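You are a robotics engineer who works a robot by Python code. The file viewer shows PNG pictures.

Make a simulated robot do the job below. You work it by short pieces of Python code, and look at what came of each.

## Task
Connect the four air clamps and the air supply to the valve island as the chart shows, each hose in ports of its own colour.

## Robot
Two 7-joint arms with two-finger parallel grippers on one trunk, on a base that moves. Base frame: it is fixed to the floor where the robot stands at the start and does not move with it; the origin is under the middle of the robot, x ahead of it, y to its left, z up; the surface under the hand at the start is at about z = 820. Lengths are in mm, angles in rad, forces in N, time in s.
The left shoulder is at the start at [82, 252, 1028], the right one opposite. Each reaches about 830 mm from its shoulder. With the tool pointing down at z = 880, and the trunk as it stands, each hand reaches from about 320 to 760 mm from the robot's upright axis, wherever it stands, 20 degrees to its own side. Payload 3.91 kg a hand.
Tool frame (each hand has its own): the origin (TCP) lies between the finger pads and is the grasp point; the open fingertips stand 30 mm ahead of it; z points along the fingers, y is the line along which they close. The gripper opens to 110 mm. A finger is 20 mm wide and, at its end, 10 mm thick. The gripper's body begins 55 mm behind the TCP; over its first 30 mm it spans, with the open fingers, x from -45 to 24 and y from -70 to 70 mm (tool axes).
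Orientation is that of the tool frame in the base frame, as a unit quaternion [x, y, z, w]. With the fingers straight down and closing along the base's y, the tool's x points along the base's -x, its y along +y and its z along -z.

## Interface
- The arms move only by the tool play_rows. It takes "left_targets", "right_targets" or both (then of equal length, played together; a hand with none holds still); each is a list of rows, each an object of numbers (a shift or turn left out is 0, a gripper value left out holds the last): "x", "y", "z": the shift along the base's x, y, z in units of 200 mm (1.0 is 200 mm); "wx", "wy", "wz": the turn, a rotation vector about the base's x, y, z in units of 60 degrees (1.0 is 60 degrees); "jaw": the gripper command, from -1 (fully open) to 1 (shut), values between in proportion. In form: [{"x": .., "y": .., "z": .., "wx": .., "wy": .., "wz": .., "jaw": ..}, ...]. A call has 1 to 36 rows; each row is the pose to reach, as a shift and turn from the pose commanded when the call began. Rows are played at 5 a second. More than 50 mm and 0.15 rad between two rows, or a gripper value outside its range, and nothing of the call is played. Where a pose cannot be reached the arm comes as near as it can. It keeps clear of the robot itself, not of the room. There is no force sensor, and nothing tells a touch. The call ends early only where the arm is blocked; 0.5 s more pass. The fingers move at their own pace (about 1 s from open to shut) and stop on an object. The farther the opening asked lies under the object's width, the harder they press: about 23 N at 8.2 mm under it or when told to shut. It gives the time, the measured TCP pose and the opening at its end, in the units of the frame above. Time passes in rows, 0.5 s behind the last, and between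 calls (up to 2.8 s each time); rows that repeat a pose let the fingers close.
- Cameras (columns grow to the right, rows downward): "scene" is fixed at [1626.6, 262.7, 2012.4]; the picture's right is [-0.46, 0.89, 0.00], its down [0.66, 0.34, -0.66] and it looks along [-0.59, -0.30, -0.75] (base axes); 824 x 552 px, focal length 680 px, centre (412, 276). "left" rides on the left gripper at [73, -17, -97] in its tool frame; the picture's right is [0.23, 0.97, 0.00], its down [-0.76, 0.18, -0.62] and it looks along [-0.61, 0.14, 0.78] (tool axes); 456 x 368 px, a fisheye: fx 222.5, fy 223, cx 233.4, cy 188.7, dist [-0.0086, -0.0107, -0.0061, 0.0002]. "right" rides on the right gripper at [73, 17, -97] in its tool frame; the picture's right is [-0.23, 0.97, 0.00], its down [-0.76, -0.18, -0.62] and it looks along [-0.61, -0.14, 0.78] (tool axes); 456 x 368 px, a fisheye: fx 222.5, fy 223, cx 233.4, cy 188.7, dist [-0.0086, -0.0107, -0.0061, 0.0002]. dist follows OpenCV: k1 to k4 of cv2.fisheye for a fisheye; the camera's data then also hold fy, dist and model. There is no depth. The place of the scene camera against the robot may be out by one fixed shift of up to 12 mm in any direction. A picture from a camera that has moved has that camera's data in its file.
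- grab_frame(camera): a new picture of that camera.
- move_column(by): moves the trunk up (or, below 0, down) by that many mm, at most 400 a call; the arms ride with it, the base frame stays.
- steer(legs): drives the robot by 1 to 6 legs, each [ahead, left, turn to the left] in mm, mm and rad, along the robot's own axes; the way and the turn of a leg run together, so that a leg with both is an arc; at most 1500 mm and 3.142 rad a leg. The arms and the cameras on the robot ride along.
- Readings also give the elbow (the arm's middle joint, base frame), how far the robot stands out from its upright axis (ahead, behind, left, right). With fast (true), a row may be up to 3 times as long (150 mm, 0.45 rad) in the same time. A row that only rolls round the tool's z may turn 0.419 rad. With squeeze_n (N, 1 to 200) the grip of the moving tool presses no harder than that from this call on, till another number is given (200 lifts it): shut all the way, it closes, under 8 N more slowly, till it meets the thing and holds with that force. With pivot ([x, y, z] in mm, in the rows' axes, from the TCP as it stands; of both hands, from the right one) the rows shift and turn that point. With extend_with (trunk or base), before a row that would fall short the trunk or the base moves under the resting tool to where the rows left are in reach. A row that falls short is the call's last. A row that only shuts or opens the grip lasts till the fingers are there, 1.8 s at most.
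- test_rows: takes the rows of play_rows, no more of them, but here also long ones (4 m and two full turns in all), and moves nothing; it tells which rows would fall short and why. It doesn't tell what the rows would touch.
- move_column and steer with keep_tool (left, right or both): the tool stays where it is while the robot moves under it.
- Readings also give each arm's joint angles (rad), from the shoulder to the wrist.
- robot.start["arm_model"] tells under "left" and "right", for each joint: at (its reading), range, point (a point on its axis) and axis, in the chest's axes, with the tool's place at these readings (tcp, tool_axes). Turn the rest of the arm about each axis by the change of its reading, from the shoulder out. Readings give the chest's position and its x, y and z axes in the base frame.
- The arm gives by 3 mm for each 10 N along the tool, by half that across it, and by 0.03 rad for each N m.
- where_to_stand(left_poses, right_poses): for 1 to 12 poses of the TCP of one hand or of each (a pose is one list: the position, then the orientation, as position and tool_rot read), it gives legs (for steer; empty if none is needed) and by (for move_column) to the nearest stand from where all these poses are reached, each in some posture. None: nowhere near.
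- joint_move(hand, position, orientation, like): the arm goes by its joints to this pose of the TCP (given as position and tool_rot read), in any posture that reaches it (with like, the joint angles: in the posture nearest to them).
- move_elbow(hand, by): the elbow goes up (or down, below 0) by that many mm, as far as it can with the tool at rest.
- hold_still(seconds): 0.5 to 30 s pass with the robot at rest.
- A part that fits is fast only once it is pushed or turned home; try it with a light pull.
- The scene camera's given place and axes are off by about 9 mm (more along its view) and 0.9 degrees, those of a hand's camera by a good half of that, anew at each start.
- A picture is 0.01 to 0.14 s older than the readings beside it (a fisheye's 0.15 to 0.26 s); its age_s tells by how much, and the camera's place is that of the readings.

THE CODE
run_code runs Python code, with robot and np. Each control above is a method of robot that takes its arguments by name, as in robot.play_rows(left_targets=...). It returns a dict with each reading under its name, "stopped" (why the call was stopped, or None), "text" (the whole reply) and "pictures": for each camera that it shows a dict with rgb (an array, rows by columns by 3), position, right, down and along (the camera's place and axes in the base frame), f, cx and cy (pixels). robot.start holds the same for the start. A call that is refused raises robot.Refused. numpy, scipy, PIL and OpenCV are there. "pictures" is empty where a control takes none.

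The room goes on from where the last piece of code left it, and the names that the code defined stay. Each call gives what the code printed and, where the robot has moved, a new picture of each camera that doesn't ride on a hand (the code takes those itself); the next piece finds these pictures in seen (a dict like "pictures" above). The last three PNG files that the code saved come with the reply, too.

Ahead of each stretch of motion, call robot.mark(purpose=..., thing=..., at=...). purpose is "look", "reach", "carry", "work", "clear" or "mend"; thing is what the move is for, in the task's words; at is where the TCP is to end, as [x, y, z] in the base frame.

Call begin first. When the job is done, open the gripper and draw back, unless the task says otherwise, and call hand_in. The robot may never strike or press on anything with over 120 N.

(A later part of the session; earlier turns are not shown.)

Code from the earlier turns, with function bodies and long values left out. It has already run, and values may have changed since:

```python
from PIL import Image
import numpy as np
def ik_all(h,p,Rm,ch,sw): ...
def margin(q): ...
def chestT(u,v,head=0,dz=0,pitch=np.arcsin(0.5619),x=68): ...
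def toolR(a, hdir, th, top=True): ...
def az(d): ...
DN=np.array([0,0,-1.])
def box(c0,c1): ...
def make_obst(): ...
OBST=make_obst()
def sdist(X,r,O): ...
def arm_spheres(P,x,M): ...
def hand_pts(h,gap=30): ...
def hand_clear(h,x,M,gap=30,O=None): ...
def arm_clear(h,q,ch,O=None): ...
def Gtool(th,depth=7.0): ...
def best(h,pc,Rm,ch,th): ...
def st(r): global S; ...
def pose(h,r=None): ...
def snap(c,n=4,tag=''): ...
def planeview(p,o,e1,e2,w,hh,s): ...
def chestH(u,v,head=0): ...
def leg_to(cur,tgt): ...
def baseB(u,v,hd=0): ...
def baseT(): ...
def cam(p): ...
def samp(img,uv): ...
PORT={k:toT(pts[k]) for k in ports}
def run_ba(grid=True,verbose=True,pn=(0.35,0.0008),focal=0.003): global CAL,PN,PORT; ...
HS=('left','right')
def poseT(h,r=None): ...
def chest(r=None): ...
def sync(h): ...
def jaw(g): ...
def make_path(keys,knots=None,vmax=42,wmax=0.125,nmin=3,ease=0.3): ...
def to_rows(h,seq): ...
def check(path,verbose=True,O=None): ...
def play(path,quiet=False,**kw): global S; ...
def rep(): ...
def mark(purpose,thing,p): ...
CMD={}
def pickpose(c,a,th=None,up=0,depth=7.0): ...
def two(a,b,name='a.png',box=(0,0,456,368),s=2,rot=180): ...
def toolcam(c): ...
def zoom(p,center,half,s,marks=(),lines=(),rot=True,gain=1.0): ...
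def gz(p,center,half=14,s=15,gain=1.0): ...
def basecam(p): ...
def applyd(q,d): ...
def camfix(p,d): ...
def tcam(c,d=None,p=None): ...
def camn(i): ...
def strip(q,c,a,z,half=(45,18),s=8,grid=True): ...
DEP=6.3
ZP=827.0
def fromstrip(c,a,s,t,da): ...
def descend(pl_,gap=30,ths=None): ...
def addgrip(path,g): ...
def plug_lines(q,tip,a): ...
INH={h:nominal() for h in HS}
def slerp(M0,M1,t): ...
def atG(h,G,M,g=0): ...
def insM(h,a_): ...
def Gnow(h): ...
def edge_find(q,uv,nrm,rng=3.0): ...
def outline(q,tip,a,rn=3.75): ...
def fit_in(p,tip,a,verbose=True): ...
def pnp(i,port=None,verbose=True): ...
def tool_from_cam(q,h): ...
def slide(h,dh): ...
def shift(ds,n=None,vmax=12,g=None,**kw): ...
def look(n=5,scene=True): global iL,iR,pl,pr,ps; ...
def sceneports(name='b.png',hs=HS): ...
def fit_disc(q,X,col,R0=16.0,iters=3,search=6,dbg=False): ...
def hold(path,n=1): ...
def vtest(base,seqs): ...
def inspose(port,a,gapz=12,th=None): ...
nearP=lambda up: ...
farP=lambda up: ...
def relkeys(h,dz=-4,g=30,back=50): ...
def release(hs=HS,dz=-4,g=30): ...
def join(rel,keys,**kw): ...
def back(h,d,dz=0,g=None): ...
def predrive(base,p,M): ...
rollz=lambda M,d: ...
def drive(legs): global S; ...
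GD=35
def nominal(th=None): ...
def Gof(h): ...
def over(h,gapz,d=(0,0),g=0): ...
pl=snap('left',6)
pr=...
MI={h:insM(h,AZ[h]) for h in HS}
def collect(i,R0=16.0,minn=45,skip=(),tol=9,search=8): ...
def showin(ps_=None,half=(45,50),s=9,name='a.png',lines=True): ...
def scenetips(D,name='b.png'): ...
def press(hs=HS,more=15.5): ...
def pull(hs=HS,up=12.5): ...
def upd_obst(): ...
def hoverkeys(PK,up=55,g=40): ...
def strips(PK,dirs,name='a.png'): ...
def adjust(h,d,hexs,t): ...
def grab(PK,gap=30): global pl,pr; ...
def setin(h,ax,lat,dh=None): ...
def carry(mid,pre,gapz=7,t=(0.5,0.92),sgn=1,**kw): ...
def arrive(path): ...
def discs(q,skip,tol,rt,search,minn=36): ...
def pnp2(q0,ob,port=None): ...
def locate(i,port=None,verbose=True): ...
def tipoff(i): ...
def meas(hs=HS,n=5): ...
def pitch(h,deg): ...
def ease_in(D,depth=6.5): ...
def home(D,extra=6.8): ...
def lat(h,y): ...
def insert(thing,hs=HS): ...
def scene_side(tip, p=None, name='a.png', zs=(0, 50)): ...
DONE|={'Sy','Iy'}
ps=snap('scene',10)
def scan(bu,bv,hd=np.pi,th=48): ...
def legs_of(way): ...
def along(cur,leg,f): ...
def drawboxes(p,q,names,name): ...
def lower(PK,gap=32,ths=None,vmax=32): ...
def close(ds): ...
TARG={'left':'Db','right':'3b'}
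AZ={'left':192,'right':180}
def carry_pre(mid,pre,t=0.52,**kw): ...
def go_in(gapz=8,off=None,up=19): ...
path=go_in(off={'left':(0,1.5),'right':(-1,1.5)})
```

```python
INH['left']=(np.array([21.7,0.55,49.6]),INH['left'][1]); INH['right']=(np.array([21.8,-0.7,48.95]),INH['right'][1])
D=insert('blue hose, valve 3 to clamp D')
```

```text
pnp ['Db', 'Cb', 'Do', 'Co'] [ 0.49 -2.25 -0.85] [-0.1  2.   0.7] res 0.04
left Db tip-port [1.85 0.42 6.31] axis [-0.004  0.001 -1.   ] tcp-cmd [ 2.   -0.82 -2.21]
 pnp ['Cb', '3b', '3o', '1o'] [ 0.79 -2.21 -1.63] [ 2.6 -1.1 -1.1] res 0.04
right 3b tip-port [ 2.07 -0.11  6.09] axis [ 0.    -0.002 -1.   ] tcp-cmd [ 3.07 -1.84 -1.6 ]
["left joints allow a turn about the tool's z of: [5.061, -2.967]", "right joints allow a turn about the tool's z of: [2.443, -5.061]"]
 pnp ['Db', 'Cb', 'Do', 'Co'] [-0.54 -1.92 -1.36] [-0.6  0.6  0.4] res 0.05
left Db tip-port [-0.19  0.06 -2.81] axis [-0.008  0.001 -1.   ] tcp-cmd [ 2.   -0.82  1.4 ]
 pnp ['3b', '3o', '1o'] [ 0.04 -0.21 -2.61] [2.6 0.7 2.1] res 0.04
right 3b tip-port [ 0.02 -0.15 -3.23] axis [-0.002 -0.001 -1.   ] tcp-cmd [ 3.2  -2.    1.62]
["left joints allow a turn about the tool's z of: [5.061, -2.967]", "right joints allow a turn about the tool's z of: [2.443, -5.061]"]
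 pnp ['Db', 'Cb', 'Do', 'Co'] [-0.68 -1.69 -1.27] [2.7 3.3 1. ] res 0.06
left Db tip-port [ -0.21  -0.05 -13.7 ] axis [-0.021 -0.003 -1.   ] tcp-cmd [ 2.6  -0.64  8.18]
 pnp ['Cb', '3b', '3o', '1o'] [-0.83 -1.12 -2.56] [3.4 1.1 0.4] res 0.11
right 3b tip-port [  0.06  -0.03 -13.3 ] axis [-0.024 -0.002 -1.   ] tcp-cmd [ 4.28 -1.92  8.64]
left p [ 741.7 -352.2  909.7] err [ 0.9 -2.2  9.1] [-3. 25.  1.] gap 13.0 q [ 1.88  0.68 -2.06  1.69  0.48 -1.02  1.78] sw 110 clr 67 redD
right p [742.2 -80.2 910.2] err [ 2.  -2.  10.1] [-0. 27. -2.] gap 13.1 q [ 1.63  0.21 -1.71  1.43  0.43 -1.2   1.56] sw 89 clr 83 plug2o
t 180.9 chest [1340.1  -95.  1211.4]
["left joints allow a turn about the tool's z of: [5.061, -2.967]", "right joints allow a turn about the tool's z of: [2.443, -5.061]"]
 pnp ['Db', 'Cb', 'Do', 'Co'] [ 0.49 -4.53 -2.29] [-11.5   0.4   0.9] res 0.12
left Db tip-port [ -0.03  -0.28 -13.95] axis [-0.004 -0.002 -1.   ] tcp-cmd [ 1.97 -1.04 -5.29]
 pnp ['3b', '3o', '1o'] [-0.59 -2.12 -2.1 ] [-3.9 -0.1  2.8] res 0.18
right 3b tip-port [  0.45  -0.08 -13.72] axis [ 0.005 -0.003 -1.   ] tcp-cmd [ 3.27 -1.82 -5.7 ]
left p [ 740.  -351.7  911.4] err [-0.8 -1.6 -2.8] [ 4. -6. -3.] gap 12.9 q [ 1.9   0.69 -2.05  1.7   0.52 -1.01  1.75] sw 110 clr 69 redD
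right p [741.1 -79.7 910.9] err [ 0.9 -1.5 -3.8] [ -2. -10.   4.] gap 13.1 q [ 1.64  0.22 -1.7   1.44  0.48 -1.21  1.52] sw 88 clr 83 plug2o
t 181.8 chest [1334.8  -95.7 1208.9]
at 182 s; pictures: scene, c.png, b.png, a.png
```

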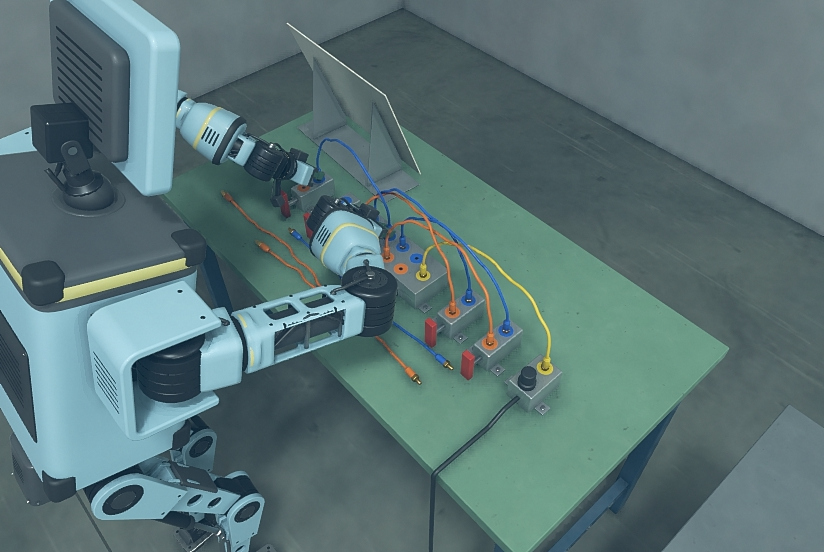

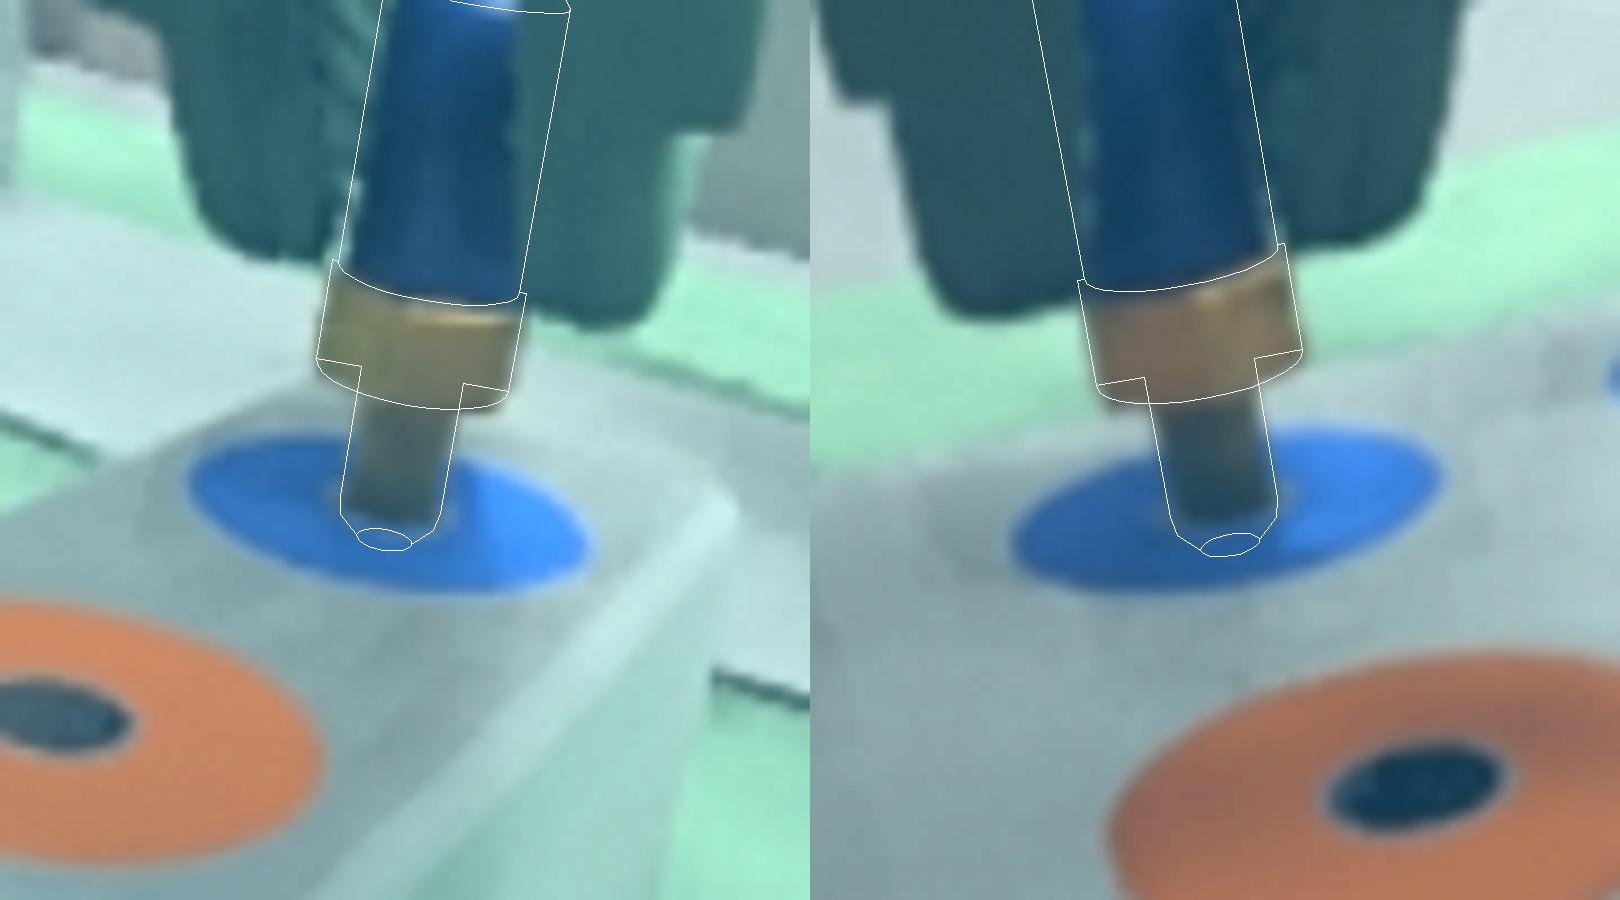

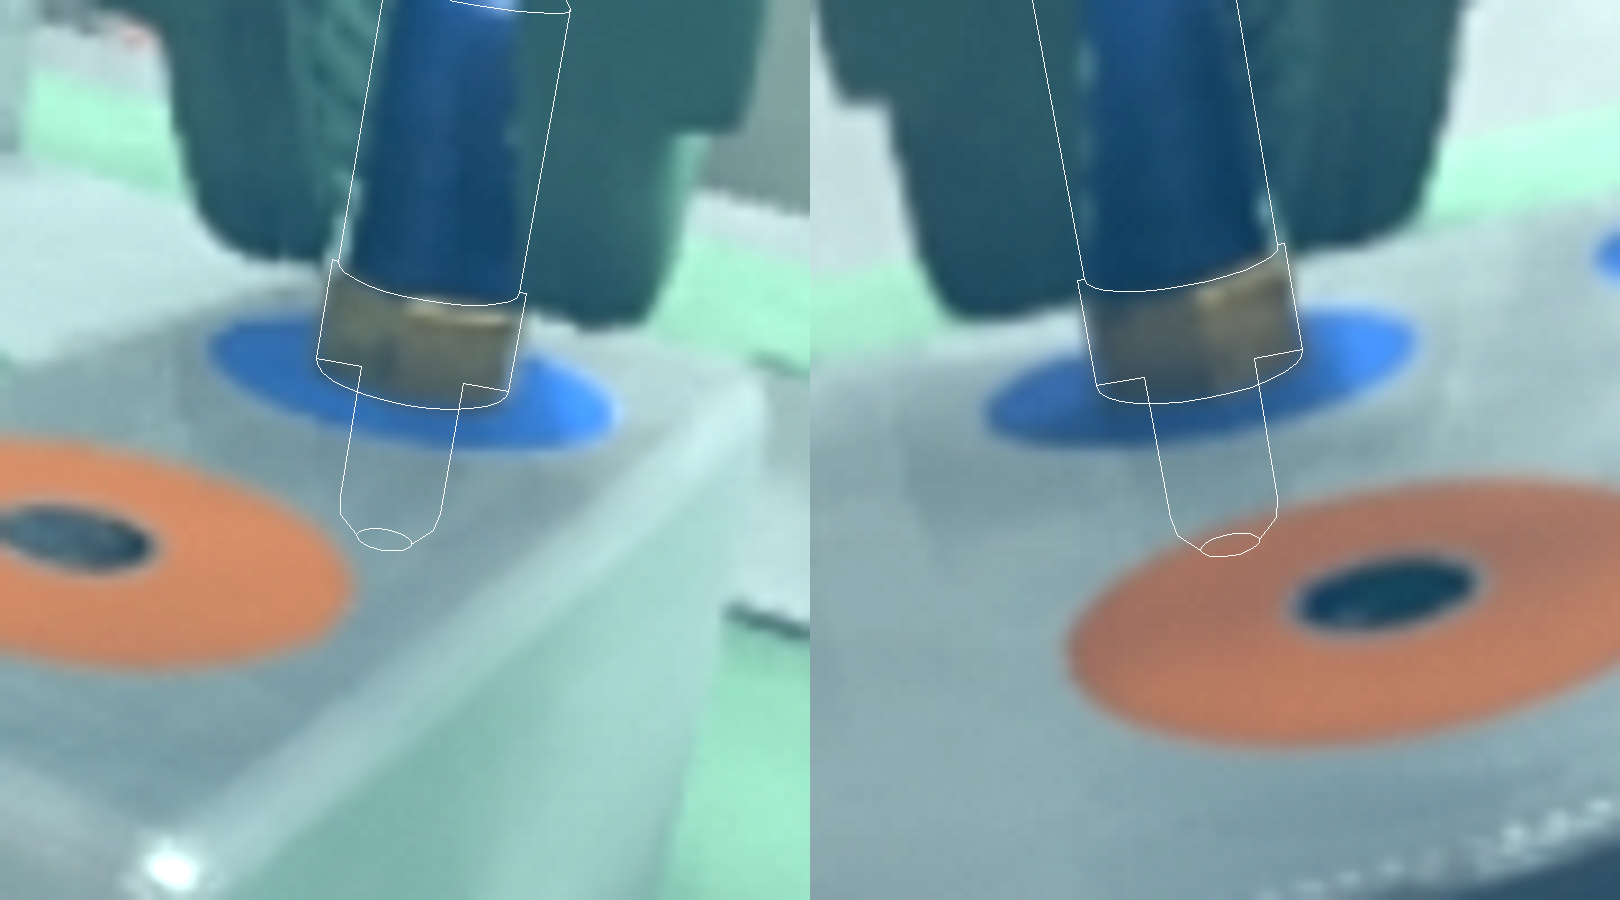

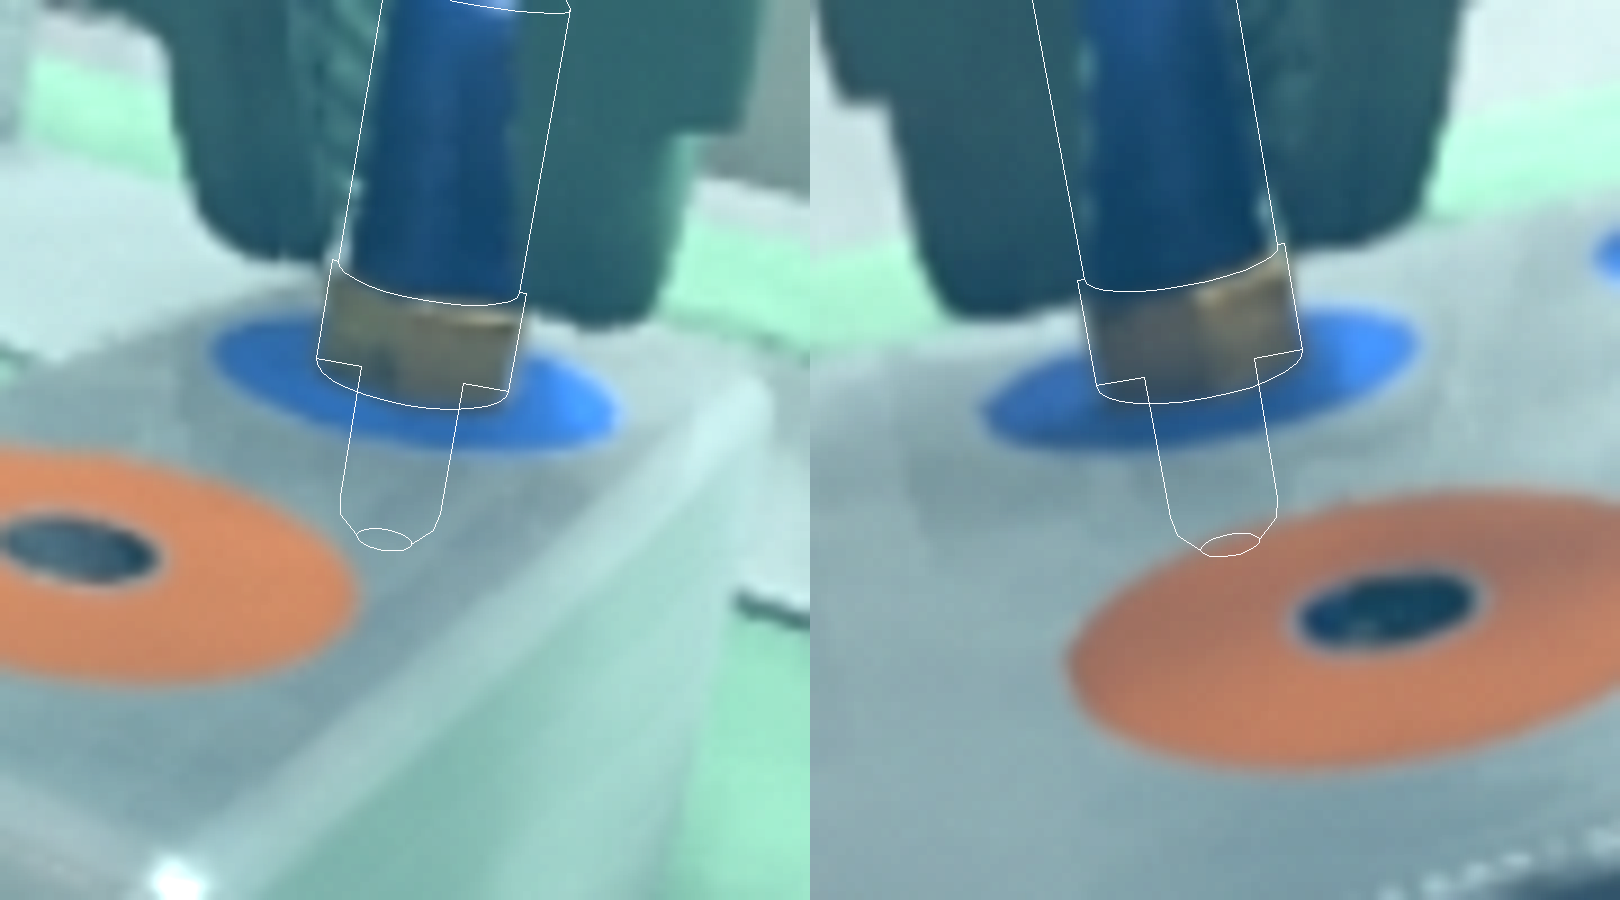

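```python
DONE|={'3b','Db'}; upd_obst()
def vpose(c,a,up=0,depth=4.5):
    M=toolR(az(a),DN,90,False); return np.array(c,float)+[0,0,up]-M@np.array([0,0,30-depth]),M
On={k:v for k,v in OBST.items() if k!='table'}
for h,c,a0 in (('left',(858,-272,ZP),-90),('right',(846,233,ZP),90)):
    print(h,[(da,g,round(float(x[0]),1),x[1],x[2]) for da in (-10,0,10) for g in (26,) for x in [hand_clear(h,*vpose(c,a0+da),g,O=On)]])
PV={'left':(np.array([858,-270.5,ZP]),-86),'right':(np.array([845.5,235,ZP]),86)}
keys={}
for h in HS:
    b_=back(h,62,-4,30); p2,M2=vpose(*PV[h],up=72)
    if h=='left':
        keys[h]=[b_,(np.array([838,-338,968.]),slerp(b_[1],M2,0.12),28),(np.array([868,-300,962.]),slerp(b_[1],M2,0.55),28),(p2,M2,28)]
    else:
        keys[h]=[b_,(np.array([850,-62,962.]),slerp(b_[1],M2,0.12),28),(np.array([885,100,965.]),slerp(b_[1],M2,0.6),28),(p2,M2,28)]
path=hold(join(release(),keys,vmax=40,wmax=0.14,ease=0.2)); rp=check(path)
for h in HS: print(h,[tuple(int(x) for x in p) for p,M,g in path[h]]); print([int(hand_clear(h,p,M,g,O=On)[0]) for p,M,g in path[h]])
```

```text
left [(-10, 26, -2.4, 'redC', 87), (0, 26, 1.9, 'redC', 87), (10, 26, 6.6, 'redC', 87)]
right [(-10, 26, 10.6, 'redB', 63), (0, 26, 8.3, 'plugBo', 0), (10, 26, 4.2, 'plugBo', 0)]
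left rows 24 arm (68, 'redD', 10, 1) hand (2, 'plugDb', 83, 0) margin 0.36 err 0.000 [ 2.07  0.56 -2.07  1.68  1.67 -1.15 -0.44] sw 112
right rows 24 arm (81, 'plug2o', 10, 0) hand (3, 'plug3b', 83, 0) margin 0.40 err 0.000 [ 1.91  0.92 -1.84  1.62  1.56 -1.3  -0.8 ] sw 101
arm-arm 108
every row is in reach
left [(740, -350, 910), (740, -350, 910), (747, -348, 917), (759, -345, 931), (777, -341, 946), (804, -339, 959), (832, -338, 967), (843, -336, 967), (850, -332, 967), (856, -326, 966), (861, -320, 966), (864, -313, 965), (866, -307, 963), (867, -301, 962), (867, -296, 960), (867, -292, 957), (867, -287, 953), (866, -283, 948), (865, -279, 942), (863, -275, 935), (860, -273, 930), (859, -271, 926), (858, -270, 924), (858, -270, 924)]
[-1, 8, 11, 26, 49, 50, 56, 57, 58, 58, 59, 59, 60, 61, 61, 60, 57, 49, 40, 30, 23, 18, 15, 15]
right [(740, -78, 910), (740, -78, 910), (746, -78, 918), (757, -78, 932), (776, -78, 948), (808, -75, 956), (843, -66, 961), (856, -53, 962), (864, -34, 963), (871, -11, 963), (877, 14, 964), (881, 42, 964), (883, 69, 964), (884, 93, 964), (884, 114, 964), (882, 134, 961), (879, 154, 957), (874, 173, 951), (868, 191, 945), (860, 209, 937), (853, 222, 931), (848, 230, 926), (845, 235, 924), (845, 235, 924)]
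[-4, 9, 9, 17, 26, 42, 67, 76, 81, 84, 86, 90, 95, 87, 74, 62, 52, 45, 37, 30, 30, 33, 35, 35]
at 182 s; pictures: scene
```

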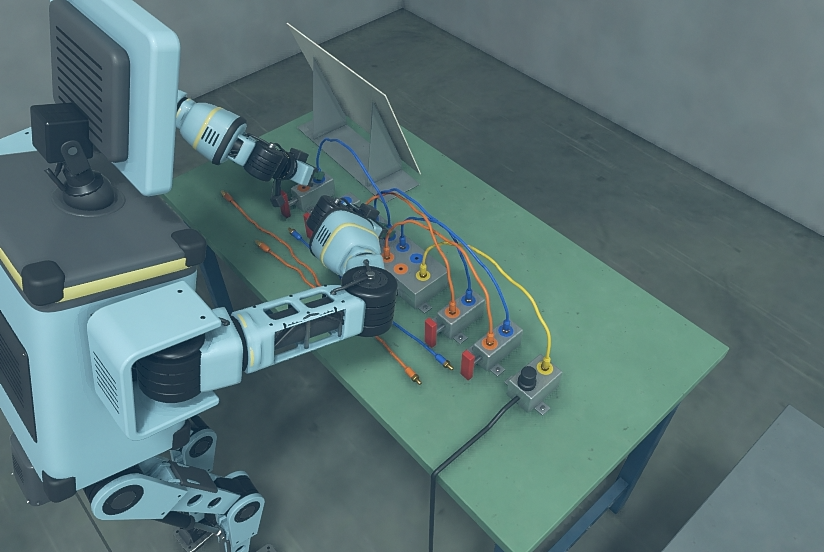

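```python
PV={'left':(np.array([858,-270.5,ZP]),-82),'right':(np.array([845.5,235,ZP]),84)}
for h in HS: keys[h][-1]=(*vpose(*PV[h],up=72),28)
path=hold(join(release(),keys,vmax=40,wmax=0.14,ease=0.2)); rp=check(path)
k=7
mark('clear','blue hose, valve 3 to clamp D',path['right'][k-1][0])
play({h:path[h][:k] for h in HS},quiet=True)
mark('reach','blue hose',path['right'][-1][0])
play({h:path[h][k:] for h in HS})
look(5); strips(PV,{'left':-90,'right':90}); two(pl,pr,'b.png')
```

```text
left rows 24 arm (68, 'redD', 10, 1) hand (2, 'plugDb', 83, 0) margin 0.36 err 0.000 [ 2.07  0.56 -2.06  1.68  1.67 -1.15 -0.37] sw 112
right rows 24 arm (81, 'plug2o', 10, 0) hand (3, 'plug3b', 83, 0) margin 0.40 err 0.000 [ 1.91  0.92 -1.84  1.62  1.56 -1.3  -0.76] sw 101
arm-arm 108
every row is in reach
["left joints allow a turn about the tool's z of: [4.887, -3.142]", "right joints allow a turn about the tool's z of: [2.618, -5.236]"]
["left joints allow a turn about the tool's z of: [2.618, -3.491]", "right joints allow a turn about the tool's z of: [3.665, -2.094]"]
left p [ 857.9 -271.7  925.4] err [-0.1 -1.2  0.9] [-1. -2. -1.] gap 28.9 q [ 2.11  0.54 -2.14  1.67  1.72 -1.1  -0.38] sw 116 clr 130 redC
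right p [847.2 233.9 923.7] err [ 1.7 -1.1 -0.8] [-1. -2.  1.] gap 28.6 q [ 1.94  0.91 -1.89  1.62  1.58 -1.28 -0.77] sw 103 clr 133 plugBo
t 187.7 chest [1335.6  -95.  1209.5]
at 188 s; pictures: scene, a.png, b.png
```

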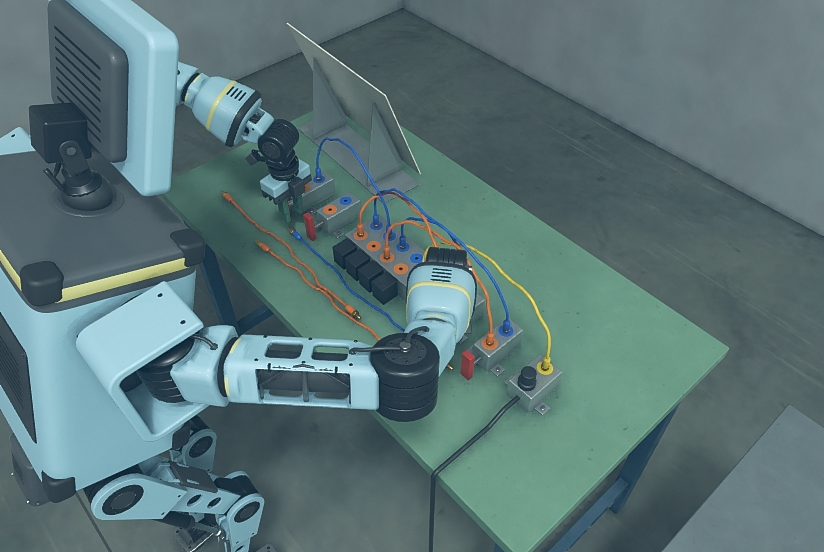

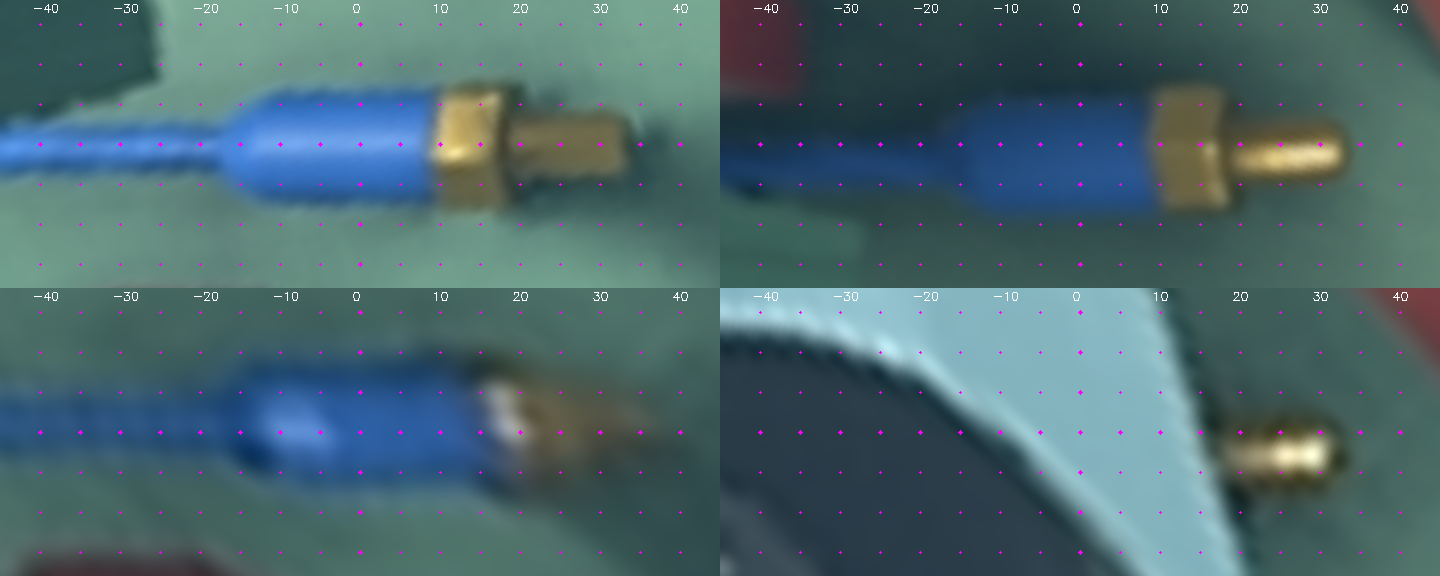

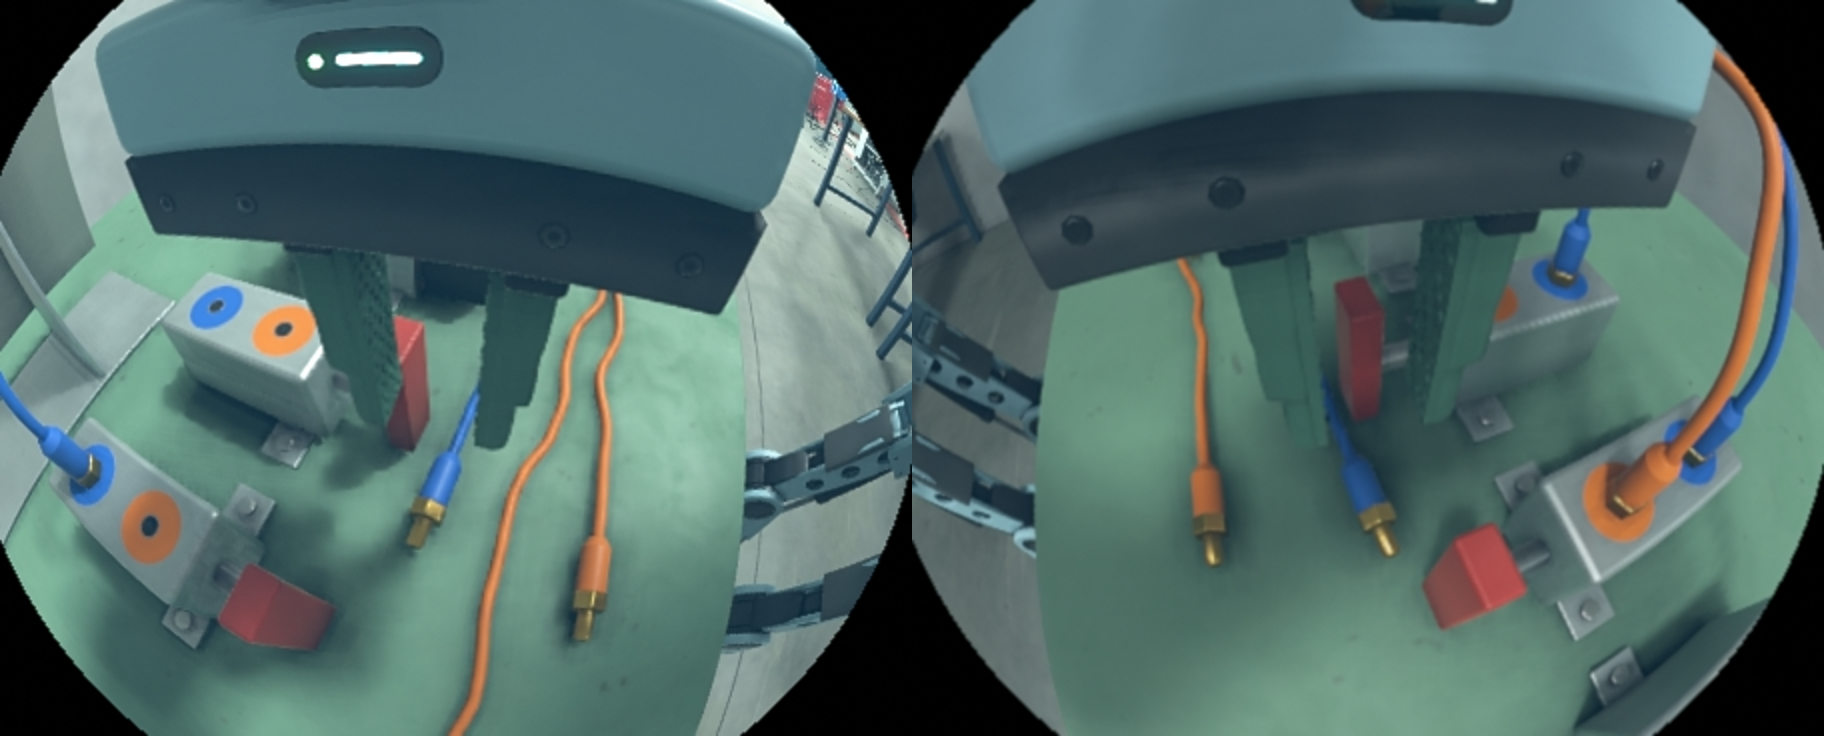

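```python
PV={'left':(np.array([857.8,-269.5,ZP]),-83),'right':(np.array([845.5,234,ZP]),85)}
keys={h:[(*vpose(*PV[h],up=30,depth=4),26),(*vpose(*PV[h],up=0,depth=4),26)] for h in HS}
path=make_path(keys,vmax=24,ease=0.35); rp=check(path)
mark('reach','blue hose',path['right'][-1][0])
play(hold(addgrip(path,0))); look(3); two(pl,pr,'b.png')
```

```text
left rows 4 arm (59, 'redC', 10, 3) hand (3, 'redC', 87, 3) margin 0.41 err 0.000 [ 1.96  0.5  -2.15  1.59  1.62 -1.02 -0.39] sw 116
right rows 4 arm (64, 'redB', 10, 3) hand (11, 'redB', 63, 3) margin 0.66 err 0.000 [ 1.8   0.86 -1.91  1.53  1.52 -1.15 -0.79] sw 106
arm-arm 408
every row is in reach
["left joints allow a turn about the tool's z of: [2.618, -3.491]", "right joints allow a turn about the tool's z of: [3.665, -2.094]"]
left p [ 856.8 -269.1  852.9] err [-1.   0.4 -0.1] [0. 0. 6.] gap 13.1 q [ 1.98  0.48 -2.18  1.58  1.64 -1.   -0.39] sw 118 clr 58 redC
right p [846.1 231.4 853. ] err [ 0.6 -2.6  0. ] [ 2. -1. -0.] gap 13.0 q [ 1.81  0.85 -1.93  1.53  1.52 -1.14 -0.79] sw 106 clr 62 redB
t 189.6 chest [1337.2  -95.9 1208.4]
at 190 s; pictures: scene, b.png
```

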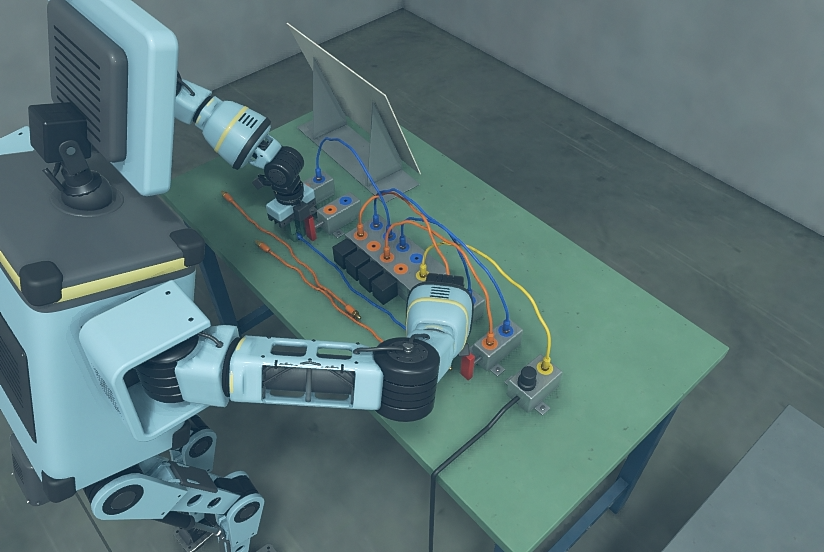

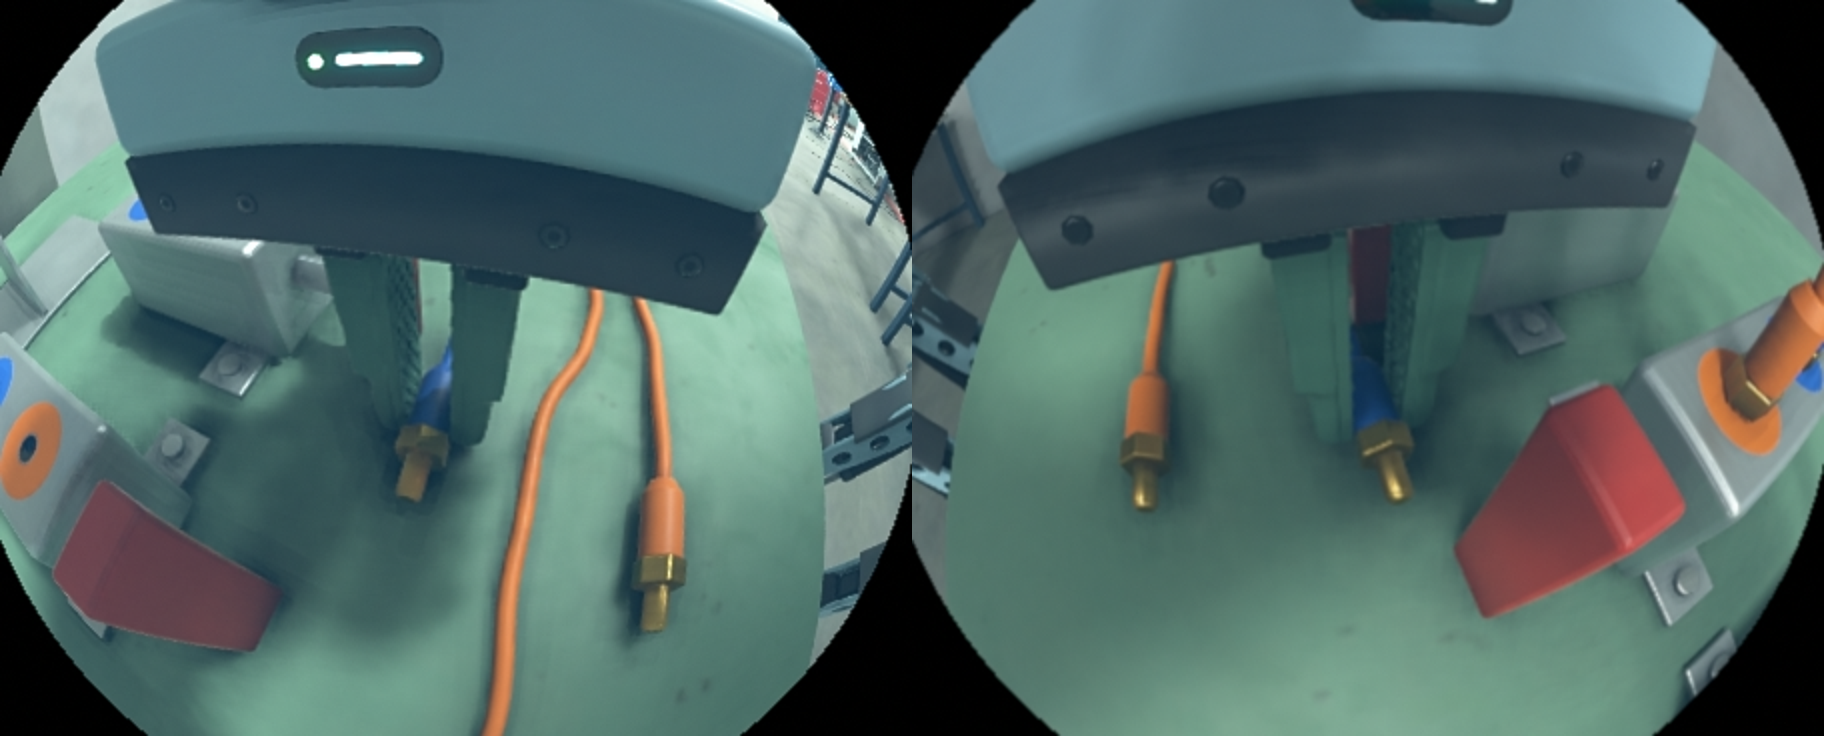

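```python
END={'left':(np.array([988,-327,ZP]),-90),'right':(np.array([985,175,ZP]),90)}
keys={}
for h in HS:
    c0,a0=PV[h]; c1,a1=END[h]; d=c1-c0
    keys[h]=[(*vpose(c0+[9,0,0],a0,up=35,depth=4),0),(*vpose(c0+0.5*d,(a0+a1)/2,up=68,depth=4),0),(*vpose(c1-0.06*d,a1,up=32,depth=4),0),(*vpose(c1,a1,up=0.7,depth=4),0)]
path=make_path(keys,vmax=32,ease=0.3); rp=check(path)
mark('carry','blue hose',path['right'][-1][0])
play(hold(path)); look(3); two(pl,pr,'b.png'); strips(END,{'left':-90,'right':90})
```

```text
left rows 10 arm (69, 'redC', 10, 0) hand (2, 'redC', 87, 0) margin 0.31 err 0.000 [ 2.01  0.81 -2.25  2.12  1.3  -1.02 -0.21] sw 114
right rows 10 arm (74, 'redB', 10, 0) hand (18, 'plugBo', 0, 0) margin 0.39 err 0.000 [ 1.79  1.01 -1.97  2.11  1.25 -1.19 -0.4 ] sw 103
arm-arm 406
every row is in reach
["left joints allow a turn about the tool's z of: [2.793, -3.316]", "right joints allow a turn about the tool's z of: [3.491, -2.618]"]
left p [ 986.1 -326.5  853.7] err [-1.9  0.5  0. ] [ 0. -0.  6.] gap 13.0 q [ 1.93  0.85 -2.15  2.11  1.28 -1.09 -0.24] sw 110 clr 134 table
right p [984.9 174.9 852.4] err [-0.1 -0.1 -1.3] [-0.  0. -1.] gap 13.0 q [ 1.83  1.   -2.02  2.11  1.25 -1.16 -0.38] sw 105 clr 132 redB
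t 192.1 chest [1337.1  -95.9 1208.2]
at 192 s; pictures: scene, b.png, a.png
```

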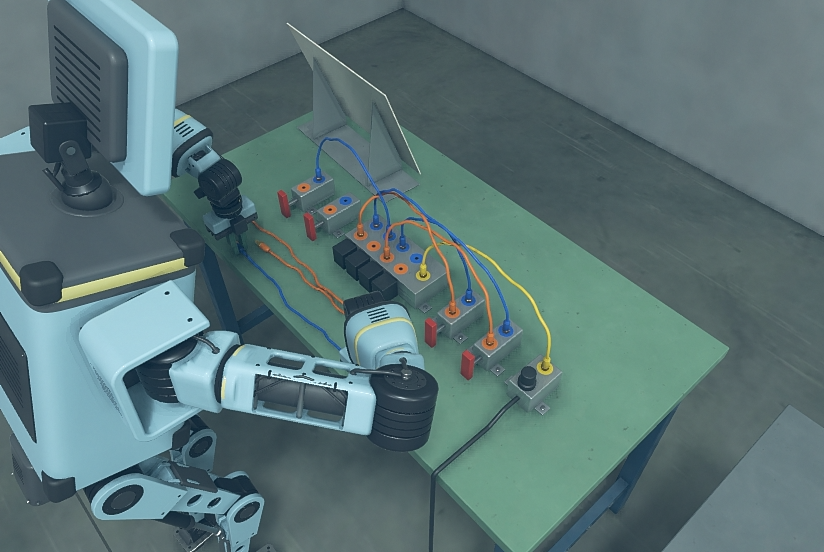

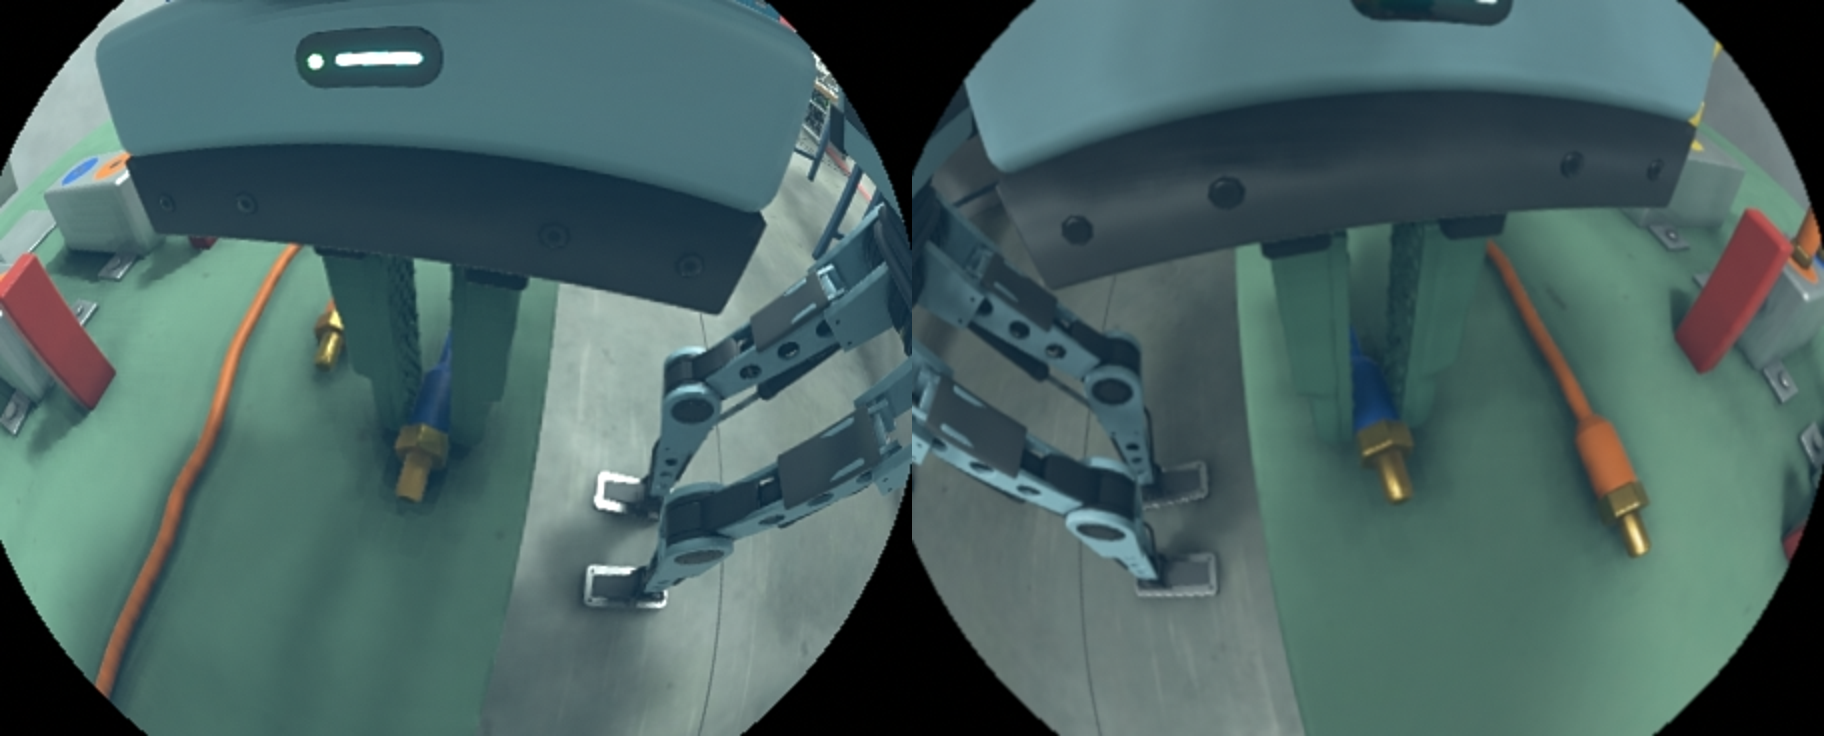

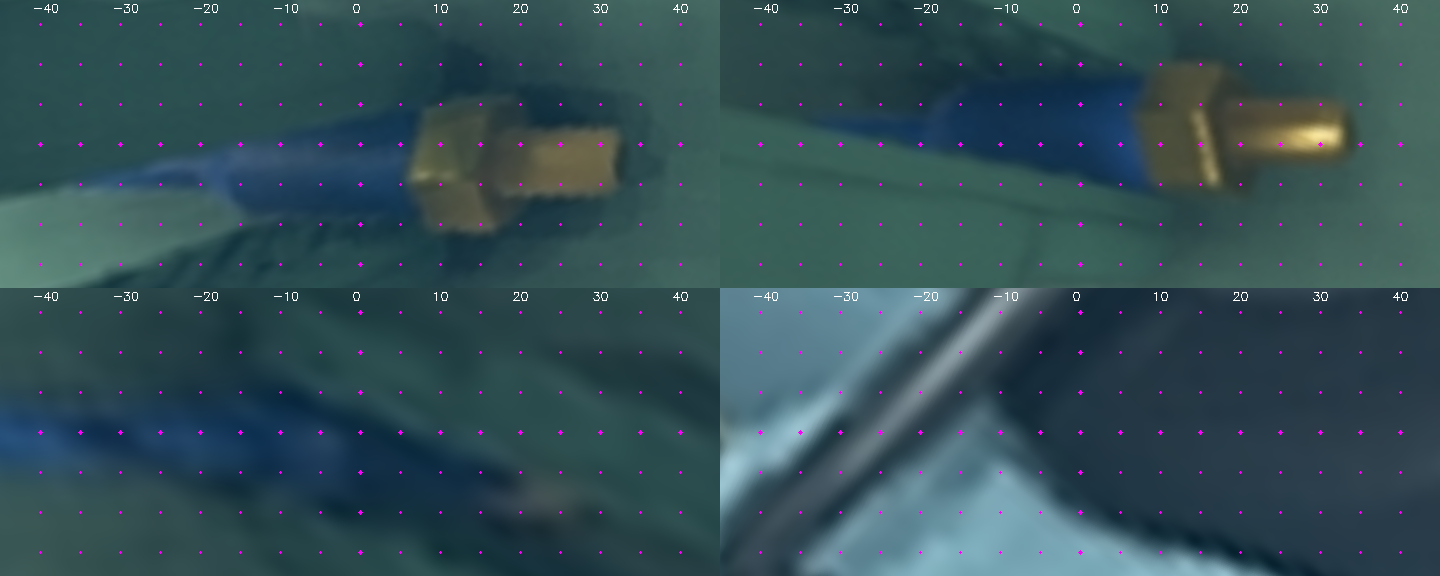

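```python
THH={'left':48,'right':48}
PK={'left':(END['left'][0]+[-1,3,0],-90),'right':(END['right'][0]+[-1,-2.5,0],90)}
keys={}
for h in HS:
    c,a=PK[h]; p2,M2=pickpose(c,a,48,depth=DEP); Mm=toolR(az(a),DN,69,False)
    keys[h]=[(c+[0,0,1.5]-Mm@Gtool(69,4)*0-Mm@(0.5*(Gtool(48,DEP)+np.array([0,0,26.])))+[0,0,3],Mm,32),(p2,M2,32)]
rel={h:[(CMD[h][0],CMD[h][1],32)] for h in HS}
path=hold(join(rel,keys,vmax=30,wmax=0.14,ease=0.2)); rp=check(path)
print([round(float(min((p+M@np.array([x,0,30.]))[2] for x in (-10,10))),1) for p,M,g in path['left']])
```

```text
left rows 9 arm (93, 'table', 10, 7) hand (15, 'table', 69, 8) margin 0.32 err 0.000 [ 1.88  0.32 -2.23  1.88  1.36 -1.68  0.07] sw 115
right rows 9 arm (93, 'table', 10, 7) hand (15, 'table', 69, 8) margin 0.23 err 0.000 [ 1.8   0.49 -2.13  1.93  1.22 -1.78 -0.01] sw 109
arm-arm 120
every row is in reach
[823.7, 824.3, 824.8, 825.0, 824.9, 823.8, 821.9, 820.7, 820.7]
at 192 s; pictures: scene
```

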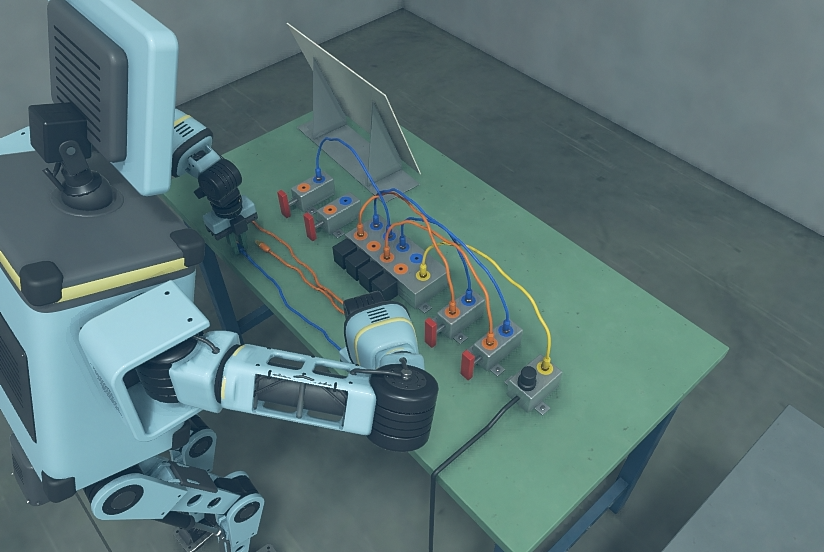

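```python
for h in HS: k0=keys[h][0]; keys[h][0]=(k0[0]+[0,0,3],k0[1],32)
path=hold(join(rel,keys,vmax=30,wmax=0.13,ease=0.2))
mark('reach','blue hose',path['right'][-1][0])
play(path)
def precheck():
    look(5); strips(PK,{h:PK[h][1] for h in PK},name='b.png')
    for h in HS:
        INH[h]=nominal(THH[h]); t=fit_in({'left':pl,'right':pr}[h],*INH[h]); print('axial %.2f'%((t-INH[h][0])@INH[h][1]))
    showin()
precheck()
```

```text
["left joints allow a turn about the tool's z of: [2.967, -2.967]", "right joints allow a turn about the tool's z of: [3.142, -2.967]"]
left p [ 985.9 -310.8  851.3] err [-1.1 -0.1  1.6] [ 0. -1.  3.] gap 31.8 q [ 1.9   0.31 -2.25  1.89  1.38 -1.66  0.07] sw 117 clr 93 table
right p [984.3 156.8 850.5] err [ 0.3 -2.4  0.8] [ 4.  0. -1.] gap 32.5 q [ 1.81  0.48 -2.15  1.93  1.24 -1.76  0.  ] sw 110 clr 92 table
t 194.3 chest [1336.4  -95.1 1207.8]
left tip [22.48  0.12 50.76] dia 8.13 hex [-0.02  0.62] sd 0.12 0.13 0.08
axial 2.37
right tip [23.38  0.52 51.58] dia 6.18 hex [-0.33  0.02] sd 0.1 0.04 0.07
axial 3.58
at 194 s; pictures: scene, b.png, a.png
```

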